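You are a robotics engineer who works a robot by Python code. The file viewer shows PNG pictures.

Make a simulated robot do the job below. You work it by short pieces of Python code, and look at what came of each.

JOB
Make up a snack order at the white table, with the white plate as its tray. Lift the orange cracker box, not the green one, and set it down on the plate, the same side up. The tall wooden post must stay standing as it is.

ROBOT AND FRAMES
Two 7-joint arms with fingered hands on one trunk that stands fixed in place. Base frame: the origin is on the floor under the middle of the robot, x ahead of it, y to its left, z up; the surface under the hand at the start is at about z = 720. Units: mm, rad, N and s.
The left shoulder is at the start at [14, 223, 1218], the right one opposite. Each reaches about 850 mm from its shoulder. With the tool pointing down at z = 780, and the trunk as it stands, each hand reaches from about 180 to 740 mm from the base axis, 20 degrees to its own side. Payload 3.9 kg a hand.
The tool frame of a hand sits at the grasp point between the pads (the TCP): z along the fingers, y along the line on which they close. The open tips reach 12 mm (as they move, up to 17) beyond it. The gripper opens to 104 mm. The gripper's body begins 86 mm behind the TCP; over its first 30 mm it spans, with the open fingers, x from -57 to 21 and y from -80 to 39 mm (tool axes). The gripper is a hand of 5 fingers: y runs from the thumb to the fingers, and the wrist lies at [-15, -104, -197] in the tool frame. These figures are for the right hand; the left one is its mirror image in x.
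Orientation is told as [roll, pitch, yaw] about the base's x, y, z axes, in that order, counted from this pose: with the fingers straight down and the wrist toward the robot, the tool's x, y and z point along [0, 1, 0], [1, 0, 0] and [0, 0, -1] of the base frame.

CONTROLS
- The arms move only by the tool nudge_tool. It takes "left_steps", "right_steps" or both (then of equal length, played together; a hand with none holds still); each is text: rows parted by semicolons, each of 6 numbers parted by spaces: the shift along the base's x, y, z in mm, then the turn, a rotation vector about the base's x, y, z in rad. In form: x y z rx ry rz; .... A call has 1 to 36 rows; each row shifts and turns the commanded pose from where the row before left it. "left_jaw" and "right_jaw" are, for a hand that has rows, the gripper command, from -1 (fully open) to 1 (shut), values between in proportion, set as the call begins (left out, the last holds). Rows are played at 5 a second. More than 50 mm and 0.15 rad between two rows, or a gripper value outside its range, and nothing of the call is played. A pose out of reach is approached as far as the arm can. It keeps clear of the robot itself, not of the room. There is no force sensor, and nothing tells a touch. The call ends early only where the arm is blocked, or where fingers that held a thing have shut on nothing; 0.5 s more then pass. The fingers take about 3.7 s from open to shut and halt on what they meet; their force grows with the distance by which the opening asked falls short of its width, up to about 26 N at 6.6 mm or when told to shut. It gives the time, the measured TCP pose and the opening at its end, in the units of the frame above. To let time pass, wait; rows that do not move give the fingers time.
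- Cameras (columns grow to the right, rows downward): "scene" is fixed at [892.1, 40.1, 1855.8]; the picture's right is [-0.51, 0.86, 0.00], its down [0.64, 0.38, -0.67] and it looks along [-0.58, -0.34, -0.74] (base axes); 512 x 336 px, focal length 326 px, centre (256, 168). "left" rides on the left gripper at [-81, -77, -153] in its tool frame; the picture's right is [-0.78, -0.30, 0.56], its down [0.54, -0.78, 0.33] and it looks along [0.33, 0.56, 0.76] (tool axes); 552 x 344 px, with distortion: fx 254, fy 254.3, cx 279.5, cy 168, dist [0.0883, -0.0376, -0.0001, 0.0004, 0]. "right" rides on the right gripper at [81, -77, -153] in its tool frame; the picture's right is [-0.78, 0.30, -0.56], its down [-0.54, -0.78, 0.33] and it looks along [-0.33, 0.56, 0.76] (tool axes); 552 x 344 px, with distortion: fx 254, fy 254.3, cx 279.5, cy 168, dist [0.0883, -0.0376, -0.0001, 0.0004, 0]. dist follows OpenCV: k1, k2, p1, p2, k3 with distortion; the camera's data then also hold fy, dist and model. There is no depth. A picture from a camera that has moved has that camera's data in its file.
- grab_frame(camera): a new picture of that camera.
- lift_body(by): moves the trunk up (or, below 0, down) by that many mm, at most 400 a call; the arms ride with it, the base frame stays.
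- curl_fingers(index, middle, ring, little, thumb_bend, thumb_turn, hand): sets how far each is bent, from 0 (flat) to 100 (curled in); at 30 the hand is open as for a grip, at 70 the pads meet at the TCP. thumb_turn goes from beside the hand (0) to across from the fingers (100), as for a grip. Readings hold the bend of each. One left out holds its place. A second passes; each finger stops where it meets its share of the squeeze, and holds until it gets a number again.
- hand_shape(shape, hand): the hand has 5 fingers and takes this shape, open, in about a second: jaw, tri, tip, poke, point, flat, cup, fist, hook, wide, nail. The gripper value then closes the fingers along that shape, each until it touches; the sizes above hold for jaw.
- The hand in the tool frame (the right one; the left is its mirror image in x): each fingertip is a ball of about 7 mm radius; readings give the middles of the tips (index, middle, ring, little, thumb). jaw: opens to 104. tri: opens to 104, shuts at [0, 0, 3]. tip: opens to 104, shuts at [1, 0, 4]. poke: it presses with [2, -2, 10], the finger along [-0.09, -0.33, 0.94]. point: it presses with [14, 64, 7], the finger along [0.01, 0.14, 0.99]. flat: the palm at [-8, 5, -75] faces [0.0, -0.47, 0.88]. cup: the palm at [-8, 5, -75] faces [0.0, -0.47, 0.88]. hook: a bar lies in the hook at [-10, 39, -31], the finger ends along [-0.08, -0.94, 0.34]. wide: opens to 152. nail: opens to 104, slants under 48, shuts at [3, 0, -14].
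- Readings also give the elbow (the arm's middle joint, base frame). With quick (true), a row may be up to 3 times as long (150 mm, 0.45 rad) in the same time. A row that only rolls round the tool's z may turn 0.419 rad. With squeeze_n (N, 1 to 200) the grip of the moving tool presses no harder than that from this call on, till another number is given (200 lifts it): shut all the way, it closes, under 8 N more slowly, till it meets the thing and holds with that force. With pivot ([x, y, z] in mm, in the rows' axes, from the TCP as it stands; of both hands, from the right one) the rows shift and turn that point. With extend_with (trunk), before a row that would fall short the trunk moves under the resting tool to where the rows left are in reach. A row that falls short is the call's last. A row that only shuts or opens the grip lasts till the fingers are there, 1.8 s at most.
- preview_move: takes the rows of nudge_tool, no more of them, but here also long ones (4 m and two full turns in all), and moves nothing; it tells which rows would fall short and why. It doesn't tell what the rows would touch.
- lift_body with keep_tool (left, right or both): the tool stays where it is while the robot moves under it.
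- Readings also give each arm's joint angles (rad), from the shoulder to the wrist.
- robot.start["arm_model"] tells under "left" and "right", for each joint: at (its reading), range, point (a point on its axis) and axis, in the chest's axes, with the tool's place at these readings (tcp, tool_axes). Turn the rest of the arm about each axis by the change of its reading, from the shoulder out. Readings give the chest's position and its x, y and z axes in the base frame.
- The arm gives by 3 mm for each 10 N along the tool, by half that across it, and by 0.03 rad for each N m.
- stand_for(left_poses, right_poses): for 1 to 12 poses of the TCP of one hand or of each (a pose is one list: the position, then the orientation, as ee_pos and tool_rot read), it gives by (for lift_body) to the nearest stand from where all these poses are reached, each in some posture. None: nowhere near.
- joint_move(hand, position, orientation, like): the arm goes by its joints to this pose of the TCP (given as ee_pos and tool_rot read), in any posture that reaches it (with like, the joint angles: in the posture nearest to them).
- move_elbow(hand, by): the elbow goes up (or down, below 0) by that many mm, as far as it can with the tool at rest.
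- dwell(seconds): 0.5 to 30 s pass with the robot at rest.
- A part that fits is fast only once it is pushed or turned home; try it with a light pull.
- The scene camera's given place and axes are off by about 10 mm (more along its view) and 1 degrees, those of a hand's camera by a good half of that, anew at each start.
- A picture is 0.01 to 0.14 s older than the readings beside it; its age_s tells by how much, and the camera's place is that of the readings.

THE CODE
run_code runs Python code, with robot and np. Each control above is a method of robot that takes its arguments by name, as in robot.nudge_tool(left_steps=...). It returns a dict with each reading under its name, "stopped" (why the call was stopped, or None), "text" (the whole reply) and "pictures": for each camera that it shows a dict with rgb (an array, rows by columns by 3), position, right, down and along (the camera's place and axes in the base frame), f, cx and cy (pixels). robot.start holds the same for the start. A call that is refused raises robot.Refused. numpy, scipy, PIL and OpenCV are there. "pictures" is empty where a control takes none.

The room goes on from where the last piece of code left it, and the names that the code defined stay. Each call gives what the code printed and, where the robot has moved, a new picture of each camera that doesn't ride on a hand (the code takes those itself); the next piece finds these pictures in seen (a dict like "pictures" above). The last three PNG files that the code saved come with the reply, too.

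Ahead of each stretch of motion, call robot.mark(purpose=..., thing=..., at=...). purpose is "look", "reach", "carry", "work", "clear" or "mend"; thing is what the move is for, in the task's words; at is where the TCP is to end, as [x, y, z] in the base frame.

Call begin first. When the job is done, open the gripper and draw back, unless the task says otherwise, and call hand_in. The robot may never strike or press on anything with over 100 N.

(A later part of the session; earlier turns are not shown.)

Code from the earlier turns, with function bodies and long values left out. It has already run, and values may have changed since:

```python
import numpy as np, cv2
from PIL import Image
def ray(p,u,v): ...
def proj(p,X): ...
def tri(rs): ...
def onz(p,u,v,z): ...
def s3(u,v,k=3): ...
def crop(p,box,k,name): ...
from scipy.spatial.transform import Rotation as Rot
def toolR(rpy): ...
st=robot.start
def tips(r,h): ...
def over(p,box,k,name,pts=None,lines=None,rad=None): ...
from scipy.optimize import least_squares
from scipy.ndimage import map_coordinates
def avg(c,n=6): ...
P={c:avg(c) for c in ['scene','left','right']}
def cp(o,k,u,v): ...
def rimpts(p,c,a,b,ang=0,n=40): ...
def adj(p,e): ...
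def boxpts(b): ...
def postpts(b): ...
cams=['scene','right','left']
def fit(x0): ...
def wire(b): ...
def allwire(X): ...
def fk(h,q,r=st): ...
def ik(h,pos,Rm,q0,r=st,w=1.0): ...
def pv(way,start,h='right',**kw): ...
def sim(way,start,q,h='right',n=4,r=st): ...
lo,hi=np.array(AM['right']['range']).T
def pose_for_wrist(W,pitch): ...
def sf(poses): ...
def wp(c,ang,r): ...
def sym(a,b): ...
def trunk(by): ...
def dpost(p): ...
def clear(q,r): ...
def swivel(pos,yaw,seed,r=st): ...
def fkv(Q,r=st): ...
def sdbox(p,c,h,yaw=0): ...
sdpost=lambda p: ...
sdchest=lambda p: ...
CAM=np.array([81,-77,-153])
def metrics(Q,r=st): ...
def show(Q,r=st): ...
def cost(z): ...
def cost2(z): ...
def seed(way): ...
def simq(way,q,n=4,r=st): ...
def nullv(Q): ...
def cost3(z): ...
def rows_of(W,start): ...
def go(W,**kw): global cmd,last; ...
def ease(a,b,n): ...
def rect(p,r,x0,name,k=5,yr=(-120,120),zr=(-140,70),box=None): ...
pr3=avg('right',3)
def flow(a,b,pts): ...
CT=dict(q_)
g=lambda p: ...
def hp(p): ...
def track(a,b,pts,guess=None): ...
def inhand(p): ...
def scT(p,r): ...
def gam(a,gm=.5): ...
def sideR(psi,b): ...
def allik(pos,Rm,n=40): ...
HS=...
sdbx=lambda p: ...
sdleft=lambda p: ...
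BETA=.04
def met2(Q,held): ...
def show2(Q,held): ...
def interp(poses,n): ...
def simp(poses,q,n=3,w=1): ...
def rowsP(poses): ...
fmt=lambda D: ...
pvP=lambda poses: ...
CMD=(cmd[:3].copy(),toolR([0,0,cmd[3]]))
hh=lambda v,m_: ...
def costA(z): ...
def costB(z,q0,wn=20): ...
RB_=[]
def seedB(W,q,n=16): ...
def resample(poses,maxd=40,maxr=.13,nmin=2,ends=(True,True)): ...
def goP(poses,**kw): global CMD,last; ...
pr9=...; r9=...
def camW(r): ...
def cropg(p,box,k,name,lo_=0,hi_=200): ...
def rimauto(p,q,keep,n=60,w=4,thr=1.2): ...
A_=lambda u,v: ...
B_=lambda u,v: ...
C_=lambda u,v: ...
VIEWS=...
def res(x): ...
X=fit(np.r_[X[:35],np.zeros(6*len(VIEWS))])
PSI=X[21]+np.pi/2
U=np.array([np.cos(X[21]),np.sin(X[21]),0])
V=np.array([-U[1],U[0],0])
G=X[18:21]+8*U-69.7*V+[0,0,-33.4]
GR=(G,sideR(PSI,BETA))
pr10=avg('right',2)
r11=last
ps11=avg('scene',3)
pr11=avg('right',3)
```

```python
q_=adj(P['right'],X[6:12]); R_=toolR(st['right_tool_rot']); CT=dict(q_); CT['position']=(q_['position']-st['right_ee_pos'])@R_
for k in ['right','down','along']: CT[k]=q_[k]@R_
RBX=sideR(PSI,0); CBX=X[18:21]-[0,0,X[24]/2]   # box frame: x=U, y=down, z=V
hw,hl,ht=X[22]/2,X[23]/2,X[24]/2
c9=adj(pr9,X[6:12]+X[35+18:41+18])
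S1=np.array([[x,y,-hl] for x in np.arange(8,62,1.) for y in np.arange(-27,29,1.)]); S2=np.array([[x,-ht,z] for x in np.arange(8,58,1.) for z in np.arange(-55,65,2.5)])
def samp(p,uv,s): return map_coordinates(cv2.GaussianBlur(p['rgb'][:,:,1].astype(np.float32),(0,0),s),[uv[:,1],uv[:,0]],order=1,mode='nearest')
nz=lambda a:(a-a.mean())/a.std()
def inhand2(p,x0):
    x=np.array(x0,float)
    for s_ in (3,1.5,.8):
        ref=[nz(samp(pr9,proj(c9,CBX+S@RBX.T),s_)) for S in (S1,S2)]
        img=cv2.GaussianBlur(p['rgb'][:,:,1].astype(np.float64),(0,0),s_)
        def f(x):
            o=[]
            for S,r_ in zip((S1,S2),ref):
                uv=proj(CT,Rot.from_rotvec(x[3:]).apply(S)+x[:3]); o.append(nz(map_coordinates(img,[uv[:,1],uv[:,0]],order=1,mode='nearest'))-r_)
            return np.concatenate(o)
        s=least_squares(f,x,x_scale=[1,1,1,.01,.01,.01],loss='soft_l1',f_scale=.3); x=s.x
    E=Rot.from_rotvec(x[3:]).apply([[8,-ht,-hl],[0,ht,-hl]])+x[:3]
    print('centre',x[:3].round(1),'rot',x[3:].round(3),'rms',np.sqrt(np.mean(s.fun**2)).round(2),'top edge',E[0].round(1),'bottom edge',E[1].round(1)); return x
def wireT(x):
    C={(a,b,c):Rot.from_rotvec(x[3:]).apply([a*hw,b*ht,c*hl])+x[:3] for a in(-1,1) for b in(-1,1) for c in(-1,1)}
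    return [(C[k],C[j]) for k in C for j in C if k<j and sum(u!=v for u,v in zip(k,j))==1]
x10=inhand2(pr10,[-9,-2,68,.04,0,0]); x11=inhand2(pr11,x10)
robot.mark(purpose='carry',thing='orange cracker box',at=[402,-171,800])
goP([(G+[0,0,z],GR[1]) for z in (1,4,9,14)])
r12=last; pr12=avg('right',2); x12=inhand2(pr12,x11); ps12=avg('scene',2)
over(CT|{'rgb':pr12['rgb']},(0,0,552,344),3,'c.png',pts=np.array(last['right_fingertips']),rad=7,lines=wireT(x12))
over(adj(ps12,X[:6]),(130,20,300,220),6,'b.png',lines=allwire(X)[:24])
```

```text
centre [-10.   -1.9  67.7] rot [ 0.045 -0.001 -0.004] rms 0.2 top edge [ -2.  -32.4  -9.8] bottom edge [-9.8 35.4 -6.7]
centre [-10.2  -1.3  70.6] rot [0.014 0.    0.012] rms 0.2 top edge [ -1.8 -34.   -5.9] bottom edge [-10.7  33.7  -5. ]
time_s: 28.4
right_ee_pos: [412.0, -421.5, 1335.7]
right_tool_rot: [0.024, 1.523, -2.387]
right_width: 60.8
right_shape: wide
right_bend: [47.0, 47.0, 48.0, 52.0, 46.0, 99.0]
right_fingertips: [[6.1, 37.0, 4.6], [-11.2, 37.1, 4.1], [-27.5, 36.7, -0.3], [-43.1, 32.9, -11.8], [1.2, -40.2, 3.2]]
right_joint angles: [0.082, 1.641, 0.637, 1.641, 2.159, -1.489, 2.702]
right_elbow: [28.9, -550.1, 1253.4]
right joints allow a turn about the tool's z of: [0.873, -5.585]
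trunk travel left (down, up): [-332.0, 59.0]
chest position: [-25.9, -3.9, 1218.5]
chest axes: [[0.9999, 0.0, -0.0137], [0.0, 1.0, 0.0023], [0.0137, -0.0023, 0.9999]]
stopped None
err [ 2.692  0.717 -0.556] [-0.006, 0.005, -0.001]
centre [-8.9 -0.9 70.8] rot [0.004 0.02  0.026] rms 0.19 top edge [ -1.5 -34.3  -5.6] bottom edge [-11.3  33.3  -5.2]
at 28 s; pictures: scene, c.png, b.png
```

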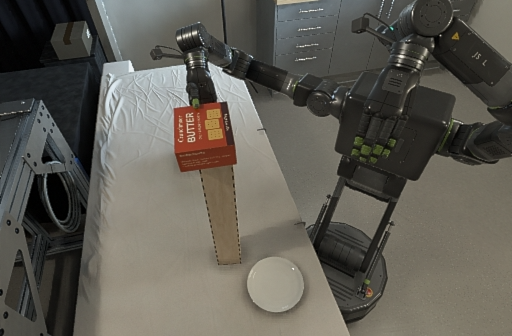

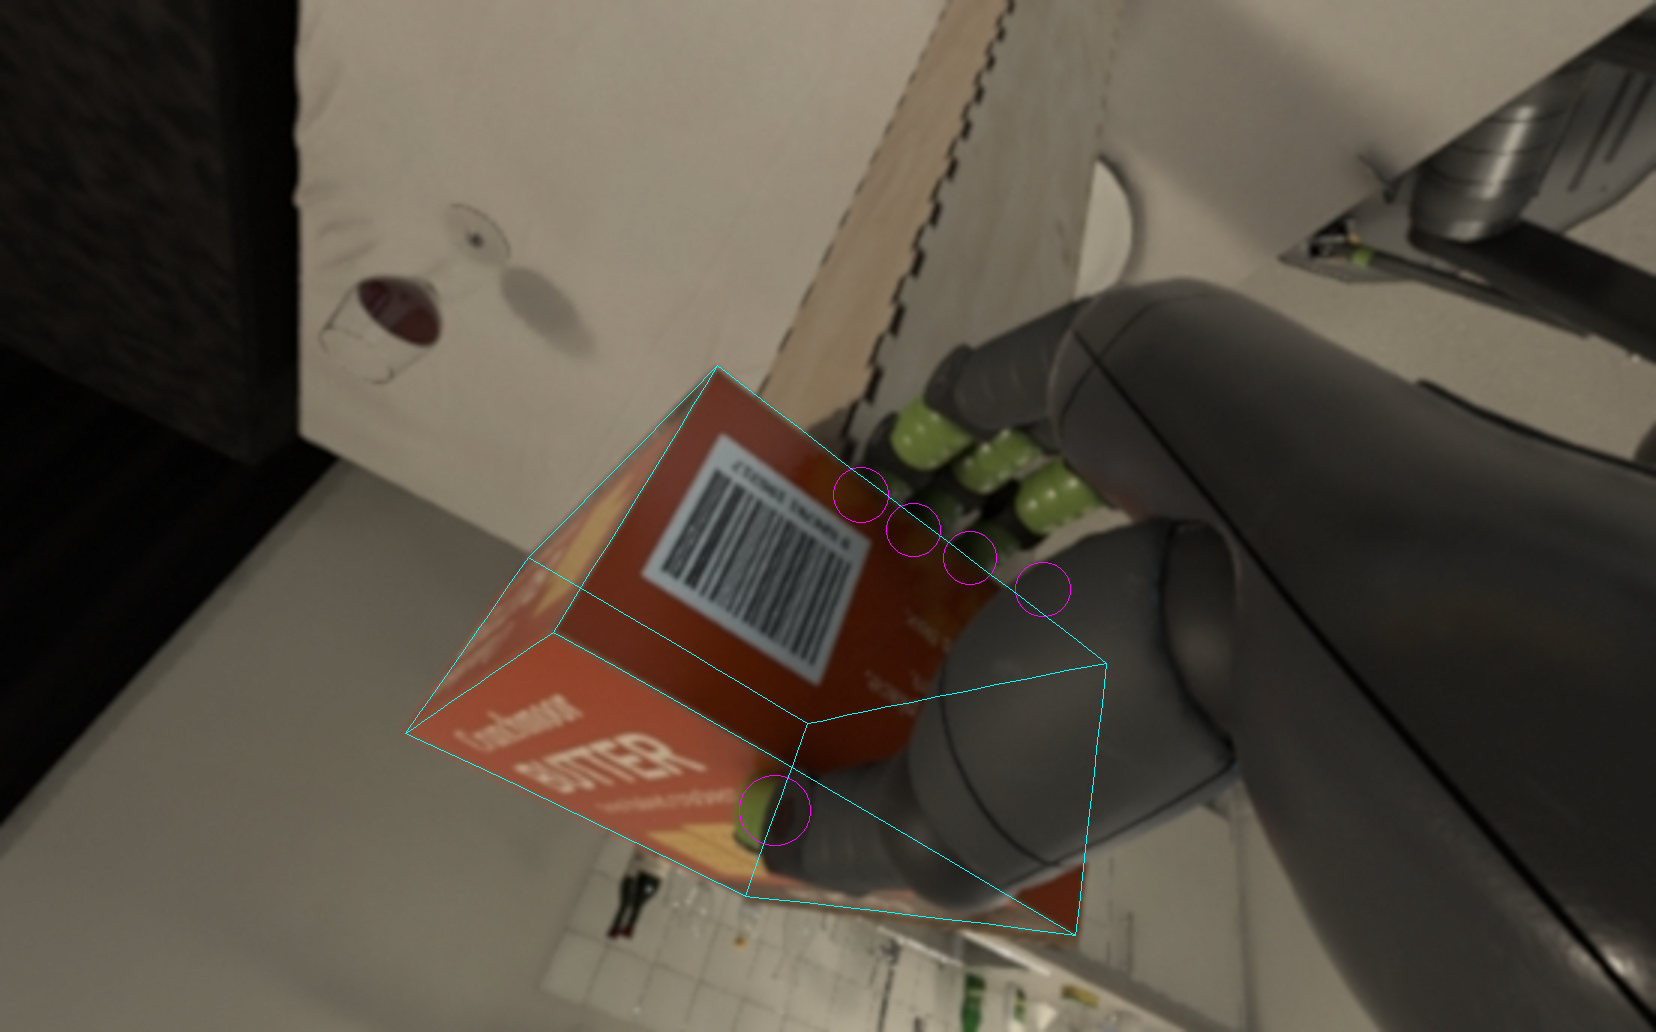

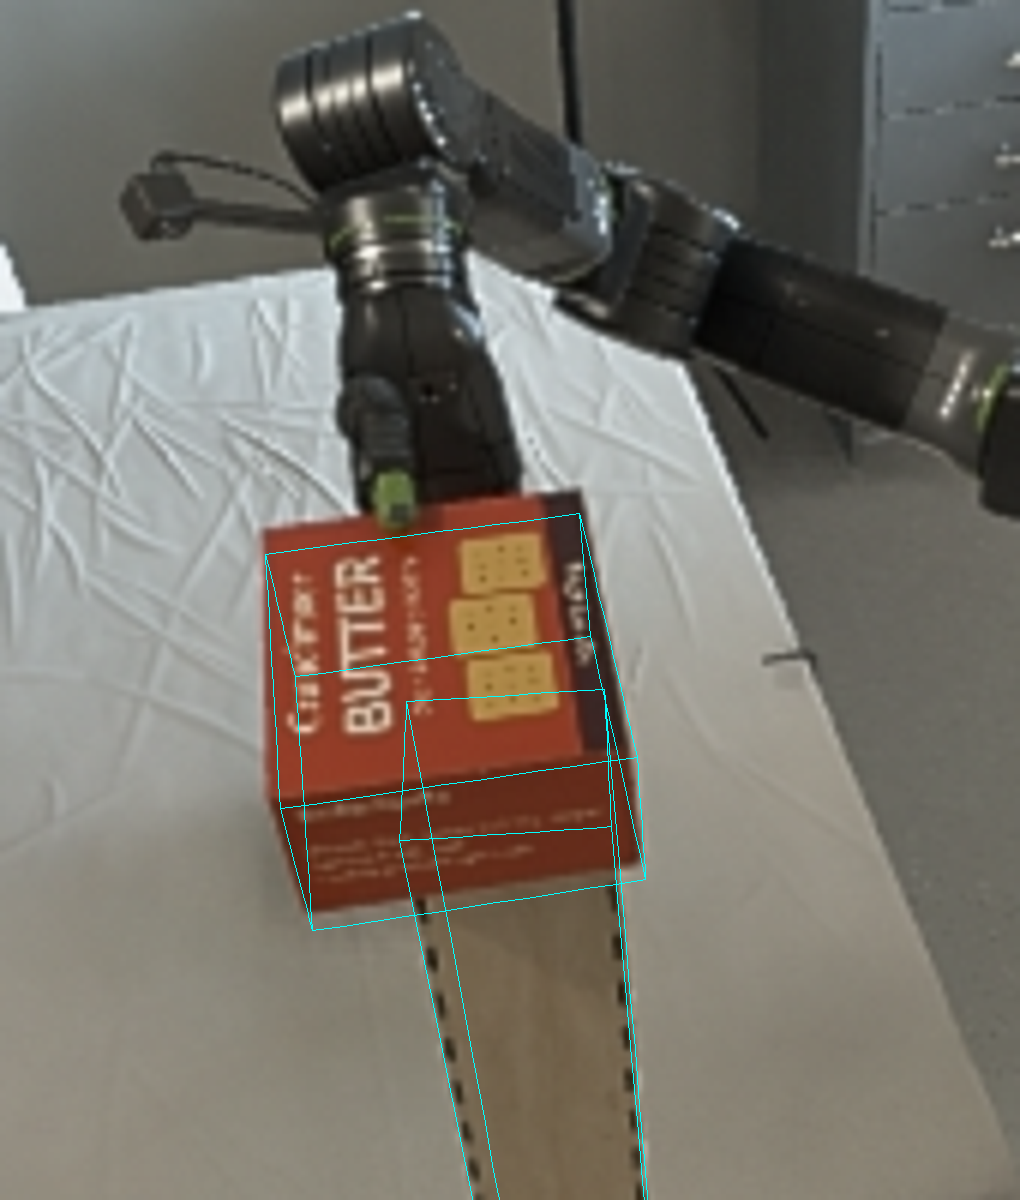

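```python
L2=(G+[-4,3,34],sideR(PSI+.01,.02))
goP(resample([CMD,L2],maxd=10))
r13=last; pr13=avg('right',2); x13=inhand2(pr13,x12)
BETA=.015
BXS=Rot.from_rotvec(x13[3:]).apply([[a,c,b] for a in np.linspace(-66,66,4) for b in np.linspace(-76,76,4) for c in (-34,34)])+x13[:3]
PC=X[31:33].copy(); HS0=HS.copy(); HS[:4,1]=38; HS[4,1]=-40; HS[5,1]=-40; HS[6:10,1]-=7
q13=ik('right',*CMD,np.array(r13['right_joint angles']))[0]
def costB(z,q0,wn=20):
    Q=np.r_[q0[None],z.reshape(-1,7)]; M=met2(Q,True); T=M['T']; psi=M['psi']; n=len(Q)
    d=np.array([np.cos(psi[-2]),np.sin(psi[-2])]); e=np.array([d[1],-d[0]])*9
    bt=np.r_[np.full(n-2,BETA),.2,.62]; bw=np.r_[np.full(5,100),np.full(n-7,40),200,200]
    bm=np.interp(np.arange(n),[0,3,5],[30,35,58]); hm=np.interp(np.arange(n),[0,2,6],[0,25,55])
    return np.r_[np.diff(T[:-1],axis=0).ravel()/30,np.diff(T[:-1],2,axis=0).ravel()/20,np.diff(psi)*9,np.diff(Q,axis=0).ravel()*3,M['R'][:,2,0]*150,(M['beta']-bt)*bw,(psi[-1]-psi[-2])*100,
      T[-2]-np.r_[PC-61*d+e,800],T[-1]-np.r_[PC-55*d+e,795],
      hh(M['b'],bm)*.3,hh(M['hp'],hm)*.3,hh(M['ap'],60)*.3,hh(M['ac'],45)*.3,hh(M['lh'],50)*.3,hh(T[:-2,2],830)*.3,hh(Q-lo,.12).ravel()*30,hh(hi-Q,.12).ravel()*30,(nullv((Q[1:]+Q[:-1])/2)*np.diff(Q,axis=0)).sum(1)*wn]
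s=least_squares(costB,RB_[3][0][1:].ravel(),args=(q13,8),max_nfev=300); QB=np.r_[q13[None],s.x.reshape(-1,7)]; print(s.cost); show2(QB,True)
M=met2(QB,True); PB=list(zip(M['T'],M['R']))
print(pvP([CMD]+PB[1:]))
Qs,E=simp([CMD]+PB[1:],q13); print(E); show2(Qs,True)
```

```text
time_s: 29.6
right_ee_pos: [407.9, -419.3, 1356.9]
right_tool_rot: [-0.125, 1.547, -2.528]
right_width: 61.0
right_shape: wide
right_bend: [47.0, 47.0, 48.0, 52.0, 46.0, 99.0]
right_fingertips: [[6.1, 37.0, 4.6], [-11.2, 37.1, 4.1], [-27.5, 36.7, -0.3], [-43.1, 32.9, -11.8], [1.2, -40.2, 3.2]]
right_joint angles: [0.091, 1.679, 0.646, 1.609, 2.21, -1.489, 2.698]
right_elbow: [22.1, -548.2, 1266.8]
right joints allow a turn about the tool's z of: [0.873, -5.76]
trunk travel left (down, up): [-332.0, 59.0]
chest position: [-25.9, -3.9, 1218.5]
chest axes: [[0.9999, 0.0, -0.0137], [0.0, 1.0, 0.0024], [0.0137, -0.0024, 0.9999]]
stopped None
err [ 2.592 -0.083  0.644] [-0.0, 0.005, -0.003]
centre [-9.8 -1.1 70.8] rot [0.007 0.009 0.02 ] rms 0.19 top edge [ -1.8 -34.3  -5.6] bottom edge [-11.1  33.4  -5. ]
39.97954510615544
[ 405. -419. 1356.] psi 0.74 b 0.02 [ 0.1   1.67  0.65  1.6   2.2  -1.5   2.69] elb [  25. -548. 1263.] {'b': 32, 'hp': 26, 'ap': 224, 'ac': 277, 'lh': 141}
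[ 367. -385. 1360.] psi 0.84 b 0.01 [ 0.15  1.6   0.71  1.71  2.24 -1.58  2.75] elb [  25. -550. 1243.] {'b': 35, 'hp': 36, 'ap': 233, 'ac': 279, 'lh': 100}
[ 332. -351. 1357.] psi 0.94 b 0.01 [ 0.18  1.54  0.76  1.82  2.29 -1.63  2.8 ] elb [  27. -551. 1224.] {'b': 32, 'hp': 44, 'ap': 235, 'ac': 252, 'lh': 65}
[ 306. -321. 1335.] psi 1.04 b 0.02 [ 0.19  1.45  0.8   1.95  2.31 -1.66  2.84] elb [  31. -550. 1195.] {'b': 34, 'hp': 66, 'ap': 222, 'ac': 214, 'lh': 49}
[ 293. -298. 1303.] psi 1.07 b 0.02 [ 0.16  1.34  0.82  2.08  2.28 -1.66  2.88] elb [  36. -545. 1161.] {'b': 46, 'hp': 86, 'ap': 202, 'ac': 190, 'lh': 70}
[ 290. -280. 1266.] psi 1.09 b 0.01 [ 0.12  1.24  0.82  2.2   2.22 -1.64  2.88] elb [  36. -537. 1127.] {'b': 57, 'hp': 94, 'ap': 179, 'ac': 176, 'lh': 106}
[ 298. -268. 1226.] psi 1.08 b 0.02 [ 0.05  1.13  0.8   2.28  2.11 -1.61  2.87] elb [  32. -526. 1093.] {'b': 59, 'hp': 92, 'ap': 157, 'ac': 173, 'lh': 147}
[ 310. -258. 1183.] psi 1.05 b 0.02 [-0.02  1.04  0.74  2.35  1.98 -1.57  2.83] elb [  23. -511. 1062.] {'b': 60, 'hp': 85, 'ap': 140, 'ac': 175, 'lh': 189}
[ 323. -250. 1139.] psi 1.02 b 0.02 [-0.1   0.94  0.66  2.38  1.83 -1.52  2.78] elb [   9. -495. 1035.] {'b': 59, 'hp': 73, 'ap': 128, 'ac': 178, 'lh': 233}
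[ 336. -242. 1095.] psi 0.99 b 0.02 [-0.16  0.86  0.57  2.4   1.67 -1.45  2.72] elb [  -7. -478. 1013.] {'b': 57, 'hp': 63, 'ap': 118, 'ac': 183, 'lh': 278}
[ 346. -233. 1050.] psi 0.94 b 0.01 [-0.23  0.78  0.46  2.4   1.5  -1.37  2.68] elb [ -25. -458.  993.] {'b': 57, 'hp': 56, 'ap': 111, 'ac': 185, 'lh': 307}
[ 356. -226. 1007.] psi 0.85 b 0.01 [-0.29  0.68  0.36  2.4   1.3  -1.28  2.68] elb [ -44. -434.  974.] {'b': 57, 'hp': 54, 'ap': 112, 'ac': 177, 'lh': 326}
[ 366. -217.  966.] psi 0.74 b 0.01 [-0.33  0.57  0.24  2.38  1.07 -1.19  2.71] elb [ -60. -405.  955.] {'b': 58, 'hp': 54, 'ap': 115, 'ac': 152, 'lh': 345}
[ 376. -207.  925.] psi 0.63 b 0.01 [-0.35  0.46  0.13  2.34  0.86 -1.1   2.73] elb [ -72. -369.  937.] {'b': 60, 'hp': 55, 'ap': 120, 'ac': 133, 'lh': 367}
[ 387. -197.  885.] psi 0.53 b 0.02 [-0.36  0.33  0.04  2.26  0.66 -1.01  2.75] elb [ -81. -329.  922.] {'b': 63, 'hp': 59, 'ap': 127, 'ac': 117, 'lh': 392}
[ 397. -186.  844.] psi 0.42 b 0.02 [-0.36  0.19 -0.02  2.16  0.47 -0.91  2.77] elb [ -86. -285.  912.] {'b': 68, 'hp': 68, 'ap': 139, 'ac': 80, 'lh': 421}
[ 405. -176.  800.] psi 0.32 b 0.20 [-0.28  0.06 -0.06  2.07  0.22 -1.07  2.88] elb [ -62. -242.  899.] {'b': 73, 'hp': 68, 'ap': 139, 'ac': 44, 'lh': 421}
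[ 411. -174.  795.] psi 0.32 b 0.62 [ 0.    0.04 -0.13  2.    0.09 -1.68  2.98] elb [  29. -233.  890.] {'b': 75, 'hp': 45, 'ap': 113, 'ac': 40, 'lh': 363}
every row is in reach
0.0017684677834679436
[ 405. -419. 1356.] psi 0.74 b 0.02 [ 0.1   1.67  0.65  1.6   2.2  -1.5   2.69] elb [  25. -548. 1263.] {'b': 32, 'hp': 26, 'ap': 224, 'ac': 277, 'lh': 141}
[ 367. -385. 1360.] psi 0.84 b 0.01 [ 0.16  1.6   0.7   1.71  2.24 -1.58  2.75] elb [  25. -550. 1243.] {'b': 35, 'hp': 36, 'ap': 233, 'ac': 279, 'lh': 100}
[ 332. -351. 1357.] psi 0.94 b 0.01 [ 0.2   1.54  0.74  1.82  2.29 -1.63  2.8 ] elb [  27. -551. 1224.] {'b': 32, 'hp': 44, 'ap': 235, 'ac': 252, 'lh': 65}
[ 306. -321. 1335.] psi 1.04 b 0.02 [ 0.21  1.44  0.77  1.95  2.31 -1.67  2.84] elb [  33. -549. 1194.] {'b': 34, 'hp': 66, 'ap': 222, 'ac': 214, 'lh': 49}
[ 293. -298. 1303.] psi 1.07 b 0.02 [ 0.2   1.33  0.8   2.08  2.28 -1.67  2.89] elb [  38. -545. 1159.] {'b': 46, 'hp': 86, 'ap': 202, 'ac': 190, 'lh': 70}
[ 290. -280. 1266.] psi 1.09 b 0.01 [ 0.16  1.23  0.8   2.2   2.22 -1.66  2.9 ] elb [  41. -536. 1124.] {'b': 57, 'hp': 94, 'ap': 179, 'ac': 176, 'lh': 106}
[ 298. -268. 1226.] psi 1.08 b 0.02 [ 0.09  1.12  0.77  2.28  2.11 -1.63  2.89] elb [  37. -523. 1089.] {'b': 59, 'hp': 92, 'ap': 157, 'ac': 173, 'lh': 147}
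[ 310. -258. 1183.] psi 1.05 b 0.02 [ 0.02  1.02  0.73  2.35  1.97 -1.6   2.85] elb [  28. -508. 1057.] {'b': 60, 'hp': 85, 'ap': 140, 'ac': 175, 'lh': 189}
[ 323. -250. 1139.] psi 1.02 b 0.02 [-0.06  0.92  0.65  2.38  1.82 -1.55  2.79] elb [  15. -490. 1028.] {'b': 59, 'hp': 73, 'ap': 128, 'ac': 178, 'lh': 233}
[ 336. -242. 1095.] psi 0.99 b 0.02 [-0.14  0.83  0.56  2.4   1.66 -1.49  2.72] elb [  -2. -472. 1005.] {'b': 57, 'hp': 63, 'ap': 118, 'ac': 183, 'lh': 278}
[ 346. -233. 1050.] psi 0.94 b 0.01 [-0.21  0.74  0.47  2.4   1.49 -1.41  2.67] elb [ -21. -450.  984.] {'b': 57, 'hp': 56, 'ap': 111, 'ac': 185, 'lh': 307}
[ 356. -226. 1007.] psi 0.85 b 0.01 [-0.27  0.64  0.37  2.4   1.29 -1.32  2.66] elb [ -42. -424.  965.] {'b': 57, 'hp': 54, 'ap': 112, 'ac': 176, 'lh': 326}
[ 366. -217.  966.] psi 0.74 b 0.01 [-0.31  0.53  0.26  2.38  1.07 -1.23  2.68] elb [ -59. -392.  947.] {'b': 58, 'hp': 54, 'ap': 115, 'ac': 151, 'lh': 345}
[ 376. -207.  925.] psi 0.63 b 0.01 [-0.34  0.41  0.16  2.34  0.86 -1.14  2.69] elb [ -72. -356.  930.] {'b': 60, 'hp': 55, 'ap': 120, 'ac': 131, 'lh': 367}
[ 387. -197.  885.] psi 0.53 b 0.02 [-0.35  0.28  0.07  2.26  0.66 -1.04  2.7 ] elb [ -82. -314.  917.] {'b': 63, 'hp': 59, 'ap': 127, 'ac': 105, 'lh': 392}
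[ 397. -186.  844.] psi 0.42 b 0.02 [-0.36  0.14  0.02  2.16  0.48 -0.93  2.71] elb [ -87. -269.  909.] {'b': 68, 'hp': 68, 'ap': 139, 'ac': 69, 'lh': 421}
[ 405. -176.  800.] psi 0.32 b 0.20 [-0.28  0.01 -0.03  2.07  0.22 -1.08  2.82] elb [ -63. -225.  899.] {'b': 73, 'hp': 68, 'ap': 139, 'ac': 32, 'lh': 421}
[ 411. -174.  795.] psi 0.32 b 0.62 [-0.   -0.02 -0.09  2.    0.05 -1.69  2.91] elb [  27. -215.  890.] {'b': 75, 'hp': 45, 'ap': 113, 'ac': 24, 'lh': 363}
at 30 s; pictures: scene
```

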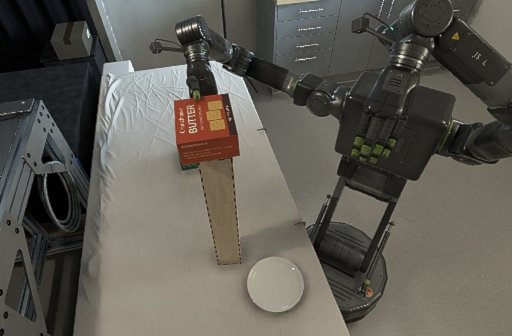

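```python
PB2=resample([CMD]+PB[1:15]+[(PB[15][0]+[0,0,4],sideR(.44,.05))],maxd=30,maxr=.08)
t=pvP([CMD]+PB2+PB[16:]); print(len(PB2),t)
if t.startswith('every'):
    goP(PB2)
    r14=last; pr14=avg('right',4); x14=inhand2(pr14,x13); ps14=avg('scene',3); pl14=avg('left',3)
    over(camW(r14)|{'rgb':pr14['rgb']},(0,0,552,344),3,'a.png',lines=allwire(X)[24:])
    cropg(pl14,(360,130,552,300),6,'b.png')
    cropg(ps14,(160,110,340,330),5,'c.png')
```

```text
25 every row is in reach
time_s: 35.9
right_ee_pos: [399.7, -187.2, 846.7]
right_tool_rot: [-0.075, 1.517, -2.771]
right_width: 60.3
right_shape: wide
right_bend: [47.0, 47.0, 48.0, 52.0, 46.0, 99.0]
right_fingertips: [[6.1, 37.0, 4.6], [-11.2, 37.1, 4.1], [-27.5, 36.7, -0.3], [-43.1, 32.9, -11.8], [1.2, -40.2, 3.2]]
right_joint angles: [-0.332, 0.175, 0.009, 2.173, 0.489, -1.005, 2.74]
right_elbow: [-77.6, -279.5, 908.3]
right joints allow a turn about the tool's z of: [1.222, -1.047]
trunk travel left (down, up): [-332.0, 59.0]
chest position: [-25.3, -1.2, 1218.4]
chest axes: [[0.9999, 0.0, -0.0139], [0.0, 1.0, 0.0008], [0.0139, -0.0008, 0.9999]]
stopped None
err [ 2.943 -0.862 -0.821] [0.002, 0.005, 0.005]
centre [-9.4 -1.4 71. ] rot [0.01  0.013 0.026] rms 0.18 top edge [ -1.5 -34.3  -5.5] bottom edge [-11.2  33.3  -4.7]
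at 36 s; pictures: scene, a.png, b.png, c.png
```

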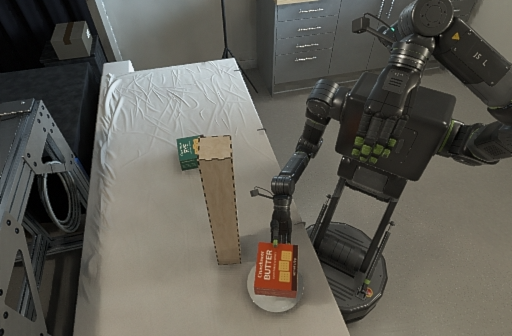

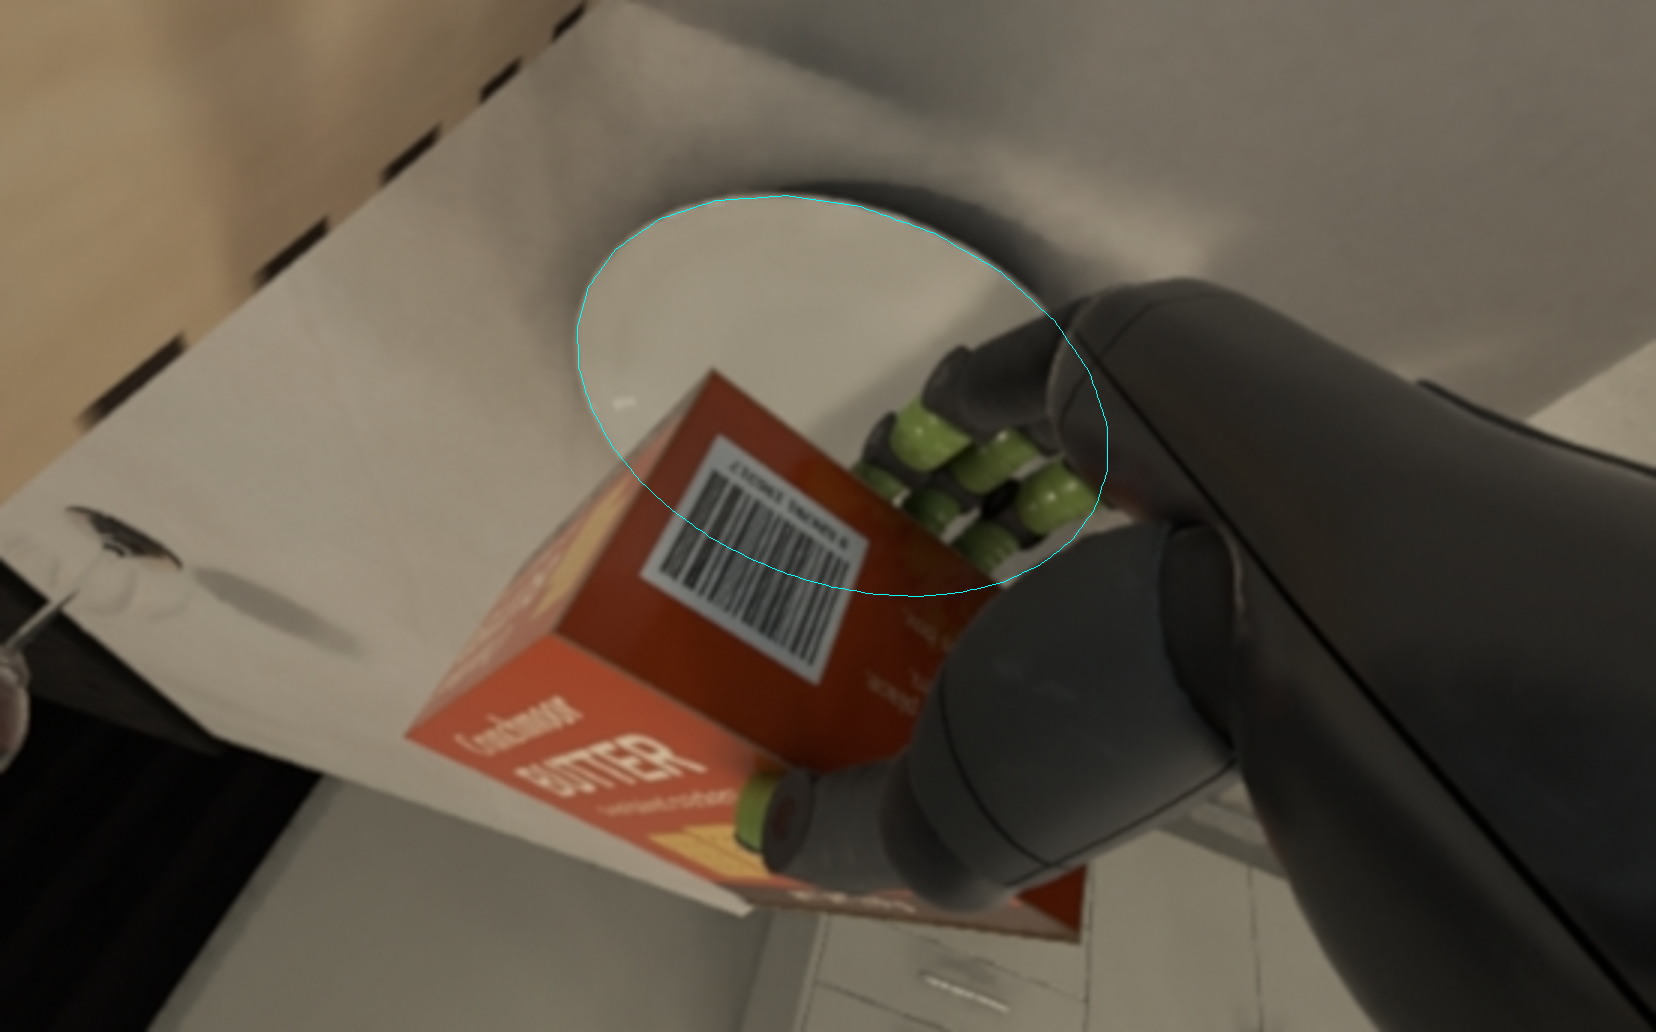

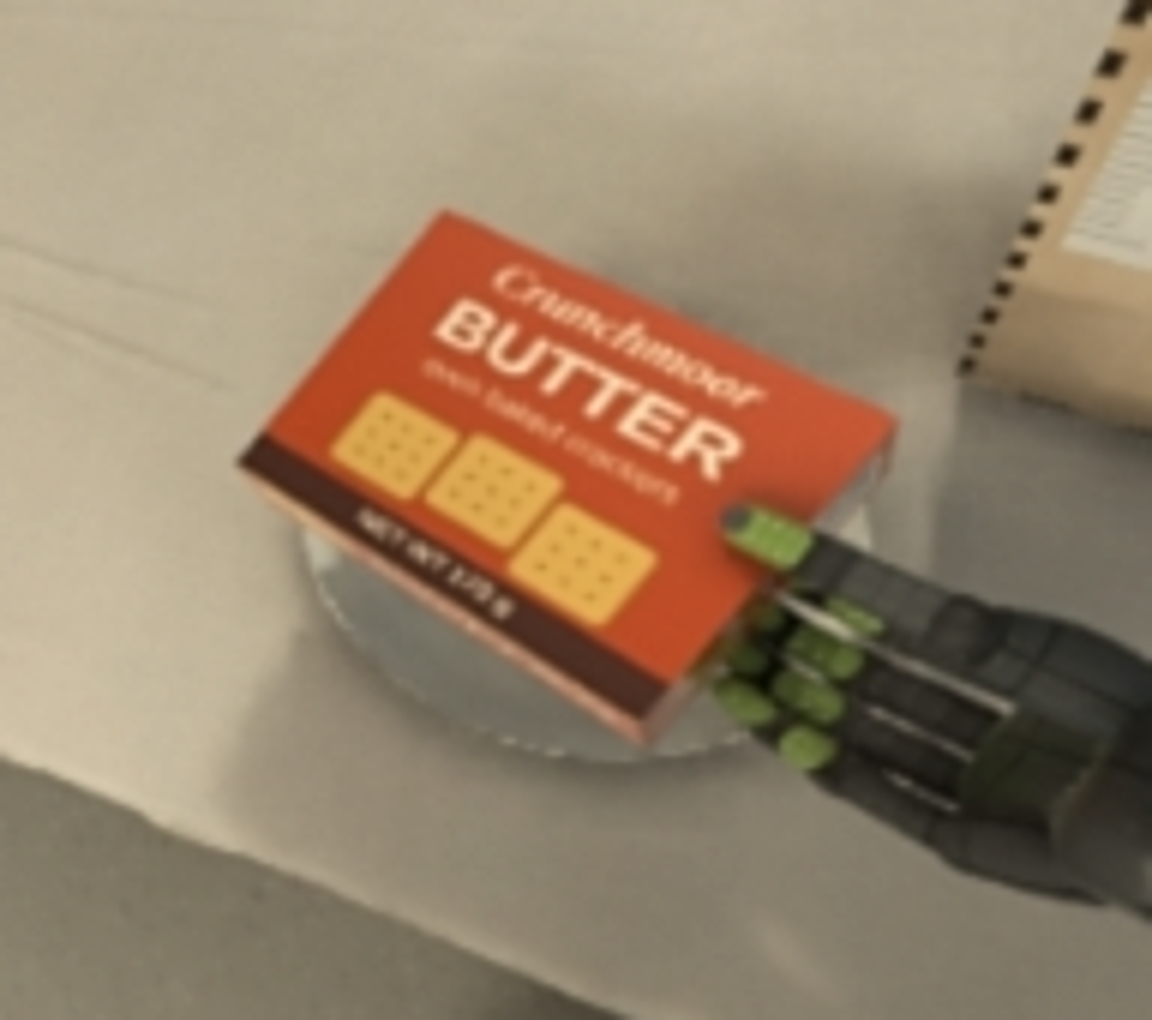

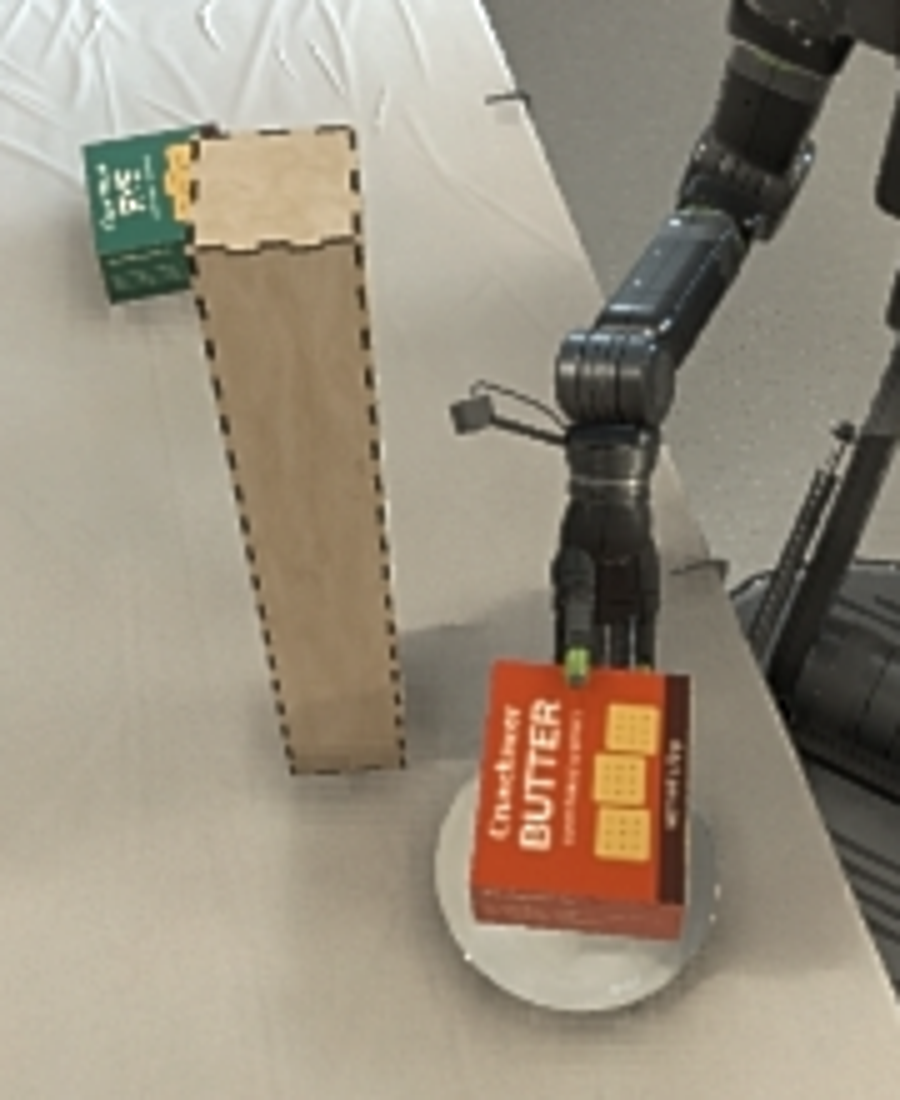

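```python
def rawcam(r,p):
    R0_=toolR(st['right_tool_rot']); R_=toolR(r['right_tool_rot']); c=dict(p); s_=P['right']
    c['position']=np.array(r['right_ee_pos'])+R_@((s_['position']-st['right_ee_pos'])@R0_)
    for k in ['right','down','along']: c[k]=R_@(s_[k]@R0_)
    return c
print(rawcam(r14,pr14)['position'],pr14['position'],rawcam(r14,pr14)['along'],pr14['along'])
rm=rimauto(pr14,adj(pr14,X[6:12]),lambda u,v:(v<150 and u<215) or (v<100 and u<345),n=70,thr=.3); print(len(rm))
VIEWS=VIEWS[:5]+[dict(cam='right',p=pr14,ob={},rim=rm)]
X=fit(np.r_[X[:65],np.zeros(6)])
c14=adj(pr14,X[6:12]+X[65:71])
# post foot: rays to its bottom edge against the post's face
pp=postpts(X[25:31]); n=np.cross(pp['P1']-pp['P4'],[0,0,1]); n/=np.linalg.norm(n)
cropg(pr14,(180,50,380,200),7,'a.png',90,175)
cropg(P['left'],(400,170,515,265),10,'b.png',130,200)
cropg(pr3,(0,245,100,344),10,'c.png',130,180)
for nm,uv,xs in [('idxPIP',(938,378),15.5),('idxDIP',(877,440),14)]:
    o,d=ray(CT,*s3(*uv)); print(nm,o+d*(xs-o[0])/d[0])
for nm,uv,xs in [('idx mid',(925,432),6),('mid mid',(992,455),-11),('ring mid',(1058,492),-28)]:
    o,d=ray(CT,*s3(*uv)); print(nm,o+d*(xs-o[0])/d[0])
```

```text
[ 300.602 -324.023  930.727] [ 298.8 -324.3  931.3] [ 0.516  0.619 -0.592] [ 0.515  0.616 -0.595]
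28
25.926372424970854 331 4.238626571343406
[[-5.494 -0.249 -7.576  0.001  0.001  0.008]
 [-1.906  7.008 14.774  0.003  0.002  0.003]
 [ 1.123 -9.025 15.803 -0.004 -0.007  0.003]]
box [ 455.402 -369.845 1355.435   -0.838  131.551  151.928   67.664] [0.909 0.589 0.906 0.003 0.621 0.686 0.691]
post [ 440.47  -357.834  720.659   -0.954   86.045   83.99 ] [1.201 0.886 3.319 0.008 0.766 1.135]
plate [ 459.329 -149.132  739.446   99.916] [1.467 1.136 2.394 0.377]
idxPIP [ 15.5    47.343 -32.184]
idxDIP [ 14.     41.999 -10.121]
idx mid [  6.    47.02 -16.93]
mid mid [-11.     49.853 -21.648]
ring mid [-28.     47.334 -27.643]
at 36 s; pictures: a.png, b.png, c.png
```

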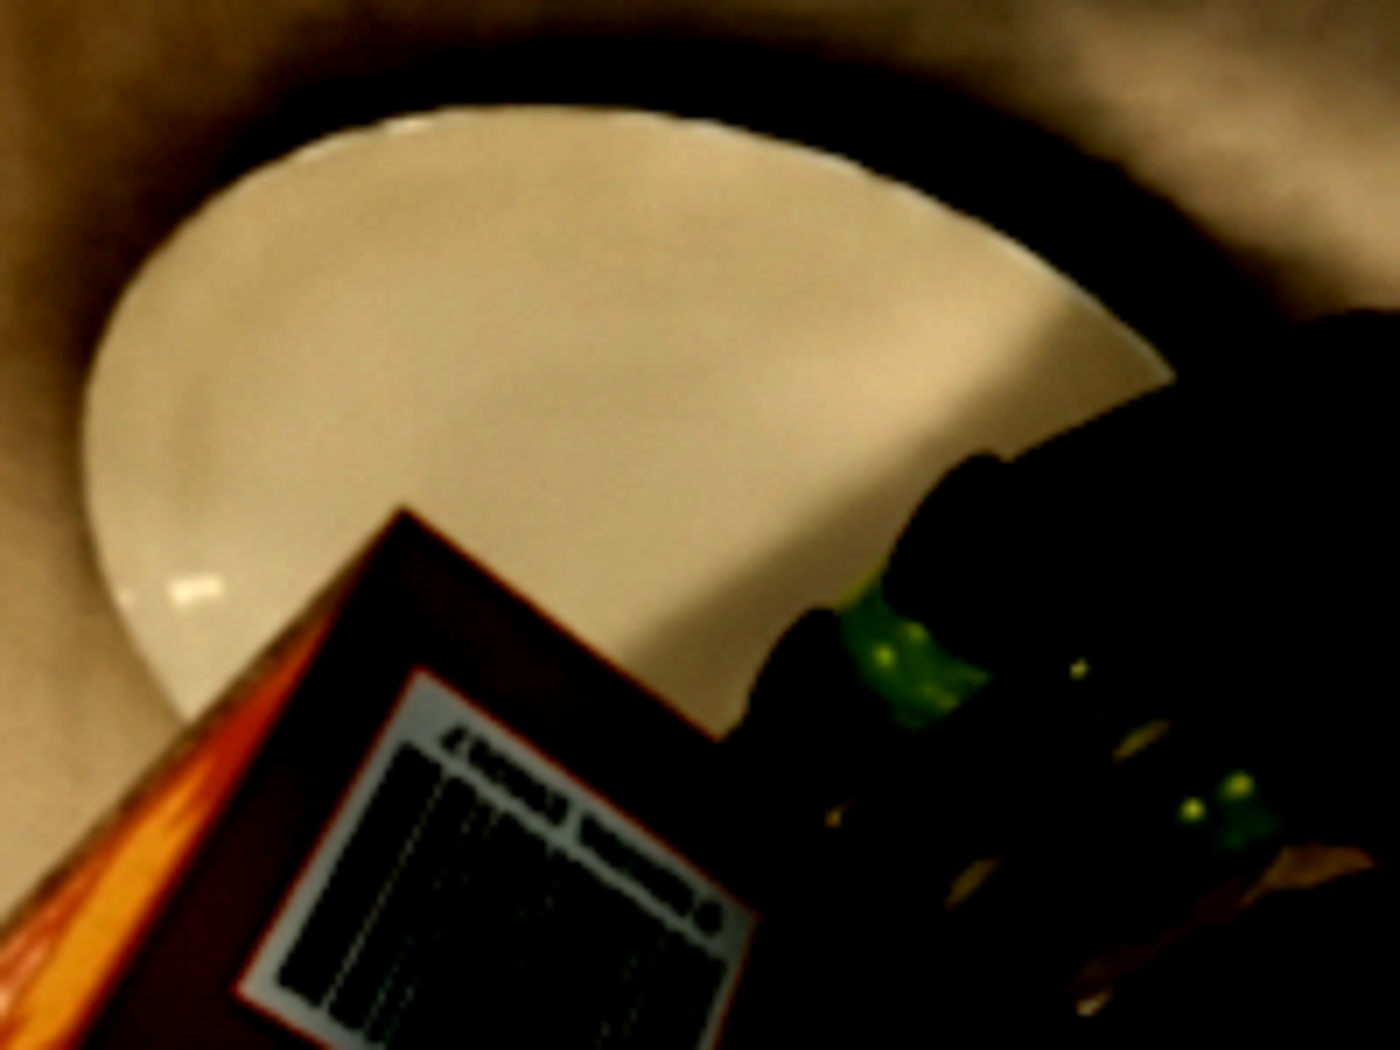

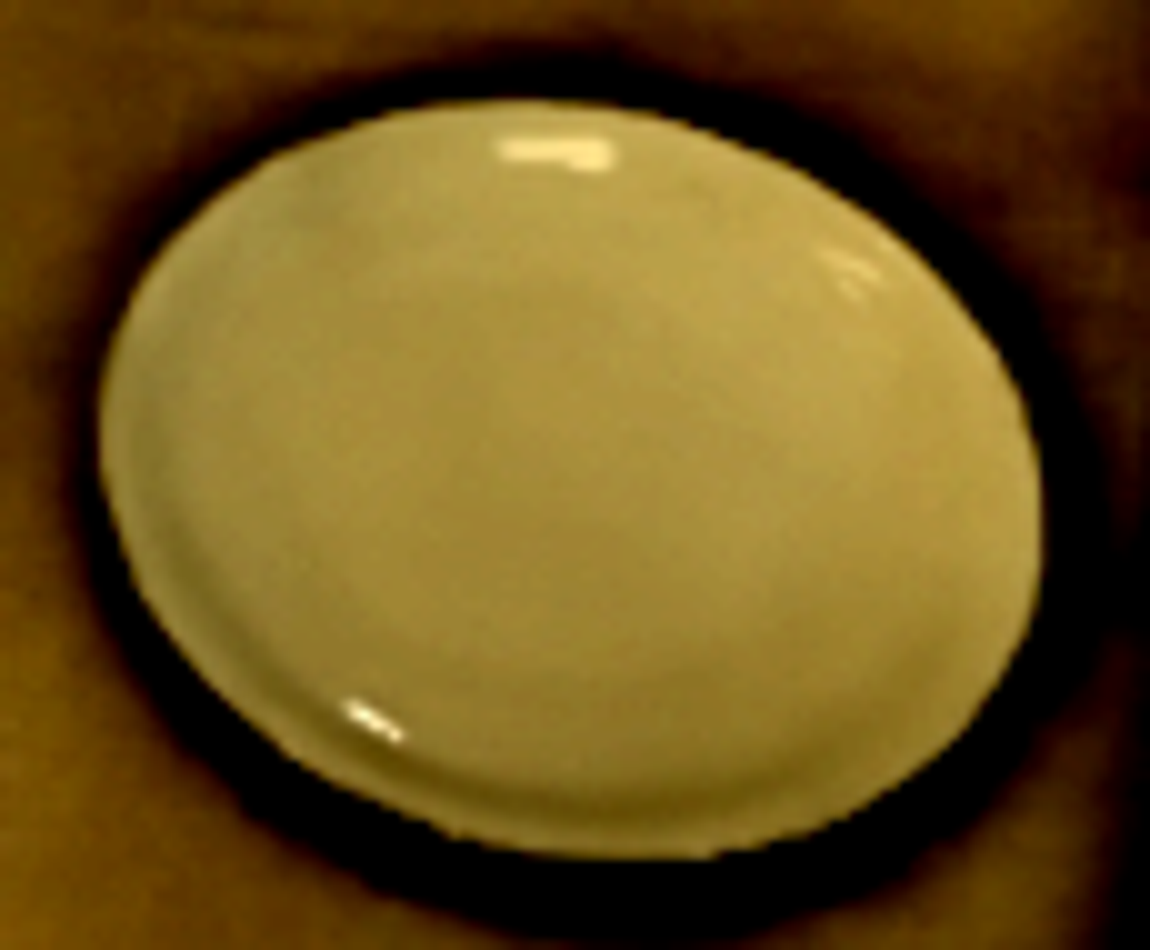

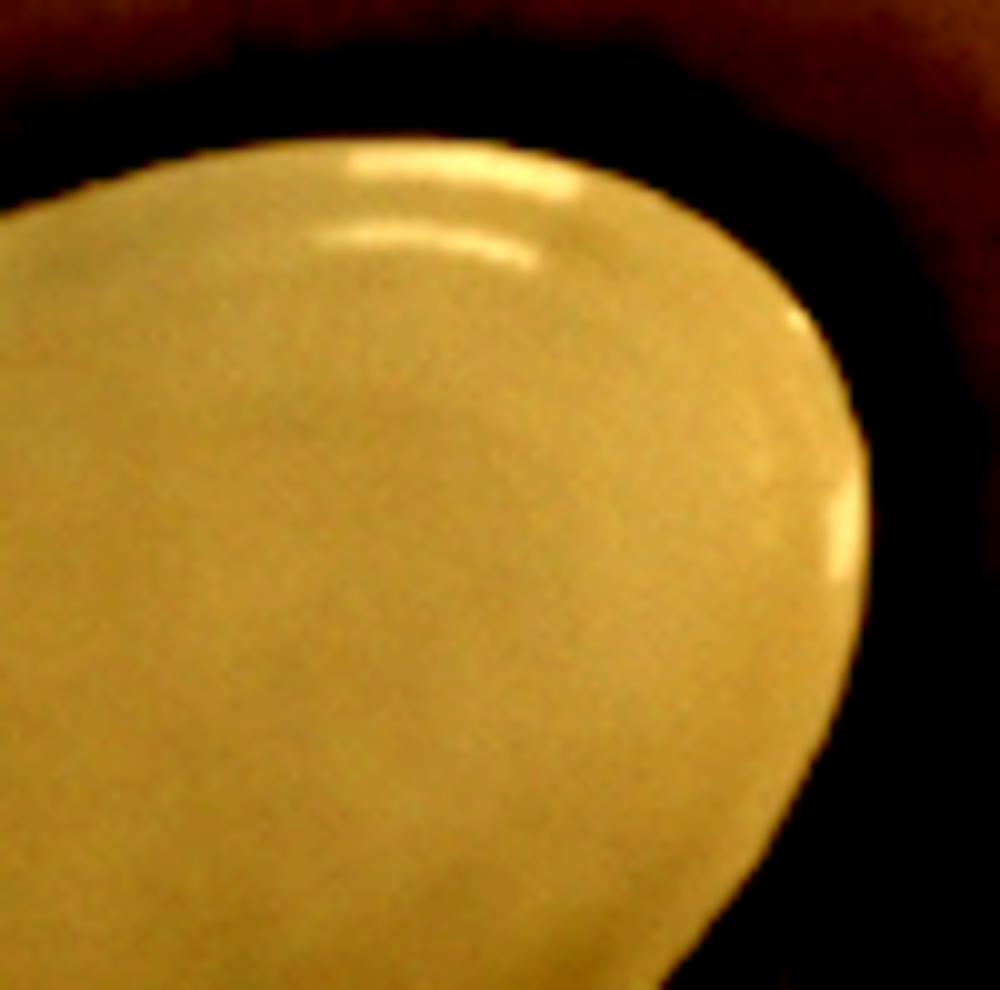

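```python
PC=X[31:33].copy(); psi=.35; dv=np.array([np.cos(psi),np.sin(psi),0]); ev=np.array([dv[1],-dv[0],0]); C3=np.r_[PC,0]; ERR=np.array([2,-.5,-.5])
Rb=Rot.from_rotvec(x14[3:]); far=Rb.apply([0,ht,hl])+x14[:3]; near=Rb.apply([0,ht,-hl])+x14[:3]; far[0]=(far[0]+near[0])/2
def poseat(pt,s_,z,th):
    A=sideR(psi,th); return (C3+s_*dv+[0,0,z]-A@pt-ERR,A)
P1=poseat(far,80,741.5,.265)
tipo=np.array([far[0],63,2.5])
def rep(p):
    f=lambda q:(lambda w:(round((w-C3)@dv,1),round(w[2],1)))(p[0]+ERR+p[1]@np.array(q))
    print('TCP',p[0].round(1),'tip',f(tipo),'DIP',f([-11,67,-11.5]),'PIP',f([-11,65.5,-41]),'cam-post',sdpost(p[0]+p[1]@CAM).round())
P2=poseat(tipo,-65,738.5,.68); P3=poseat(tipo,-80,744.5,.72); P4=poseat(tipo,-105,762,.66); P5=poseat(tipo,-175,815,.5)
for p in (P1,P2,P3,P4,P5): rep(p)
t=pvP([CMD,P1,P2,P3,P4,P5]); print(t)
Qs,E=simp([CMD,P1,P2,P3,P4,P5],np.array(r14['right_joint angles'])); show2(Qs,False)
if t.startswith('every'):
    pre=(P1[0]+[0,0,6],P1[1])
    goP(resample([CMD,pre],maxd=12,maxr=.06,ends=(True,False))+[(P1[0]+[0,0,2],P1[1]),P1])
    r15=last; pr15=avg('right',3); x15=inhand2(pr15,x14)
    def boxW(r,x):
        A=toolR(r['right_tool_rot']); Wd=np.array(r['right_ee_pos'])+(Rot.from_rotvec(x[3:]).apply([[a*hw,ht,b*hl] for b in(-1,1) for a in(-1,1)])+x[:3])@A.T
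        print('bottom corners (s,e,z)',((Wd-C3)@np.c_[dv,ev,[0,0,1]]).round(1).tolist())
    boxW(r15,x15)
    over(adj(pr15,X[6:12]),(0,0,552,344),3,'a.png',lines=allwire(X)[24:])
    cropg(avg('left',2),(360,130,552,300),6,'b.png')
```

```text
TCP [ 410.2 -176.8  811.3] tip (np.float64(-68.0), np.float64(749.3)) DIP (np.float64(-82.6), np.float64(749.1)) PIP (np.float64(-110.7), np.float64(758.3)) cam-post 81.0
TCP [ 435.2 -167.6  789.6] tip (np.float64(-65.0), np.float64(738.5)) DIP (np.float64(-78.4), np.float64(744.2)) PIP (np.float64(-100.4), np.float64(763.9)) cam-post 56.0
TCP [ 423.  -172.1  794. ] tip (np.float64(-80.0), np.float64(744.5)) DIP (np.float64(-93.2), np.float64(750.7)) PIP (np.float64(-114.4), np.float64(771.3)) cam-post 57.0
TCP [ 396.6 -181.7  813.8] tip (np.float64(-105.0), np.float64(762.0)) DIP (np.float64(-118.5), np.float64(767.4)) PIP (np.float64(-140.9), np.float64(786.7)) cam-post 67.0
TCP [ 322.8 -208.7  872. ] tip (np.float64(-175.0), np.float64(815.0)) DIP (np.float64(-189.2), np.float64(818.2)) PIP (np.float64(-214.4), np.float64(833.7)) cam-post 125.0
every row is in reach
[ 398. -187.  848.] psi 0.44 b 0.06 [-0.33  0.18  0.01  2.17  0.49 -1.    2.74] elb [ -78. -280.  908.] {'b': 337, 'hp': 59, 'ap': 130, 'ac': 78, 'lh': 410}
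[ 410. -177.  811.] psi 0.35 b 0.27 [-0.22  0.06 -0.06  2.1   0.22 -1.23  2.87] elb [ -42. -242.  895.] {'b': 346, 'hp': 55, 'ap': 127, 'ac': 46, 'lh': 399}
[ 435. -168.  790.] psi 0.35 b 0.68 [ 0.11  0.02 -0.14  1.88  0.09 -1.73  2.96] elb [  65. -227.  894.] {'b': 320, 'hp': 30, 'ap': 97, 'ac': 39, 'lh': 362}
[ 423. -172.  794.] psi 0.35 b 0.72 [ 0.11  0.03 -0.14  1.91  0.08 -1.8   2.96] elb [  64. -228.  894.] {'b': 314, 'hp': 32, 'ap': 99, 'ac': 40, 'lh': 354}
[ 397. -182.  814.] psi 0.35 b 0.66 [ 0.01  0.05 -0.11  2.07  0.11 -1.81  2.95] elb [  32. -236.  891.] {'b': 301, 'hp': 42, 'ap': 109, 'ac': 43, 'lh': 342}
[ 323. -209.  872.] psi 0.35 b 0.50 [-0.26  0.09  0.02  2.46  0.23 -1.78  2.91] elb [ -55. -253.  898.] {'b': 271, 'hp': 99, 'ap': 155, 'ac': 56, 'lh': 317}
time_s: 38.4
right_ee_pos: [410.2, -176.9, 811.5]
right_tool_rot: [-0.01, 1.306, -2.8]
right_width: 60.6
right_shape: wide
right_bend: [47.0, 47.0, 47.0, 52.0, 46.0, 100.0]
right_fingertips: [[7.5, 36.7, 4.4], [-11.2, 37.1, 4.1], [-27.5, 36.7, -0.3], [-43.1, 32.9, -11.8], [-0.3, -40.0, 2.7]]
right_joint angles: [-0.215, 0.066, -0.059, 2.103, 0.223, -1.234, 2.876]
right_elbow: [-38.4, -240.4, 897.1]
right joints allow a turn about the tool's z of: [0.698, -1.745]
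trunk travel left (down, up): [-332.0, 59.0]
chest position: [-25.1, -0.9, 1218.3]
chest axes: [[0.9999, 0.0, -0.0141], [0.0, 1.0, 0.0006], [0.0141, -0.0006, 0.9999]]
stopped None
err [ 0.013 -0.146  0.241] [0.003, 0.001, 0.001]
centre [-9.5 -1.5 71. ] rot [0.011 0.016 0.014] rms 0.23 top edge [ -2.3 -34.5  -5.5] bottom edge [-11.2  33.3  -4.7]
bottom corners (s,e,z) [[-67.7, -67.9, 781.4], [-70.1, 63.8, 779.9], [79.5, -65.7, 743.2], [77.1, 66.0, 741.7]]
at 38 s; pictures: scene, a.png, b.png
```

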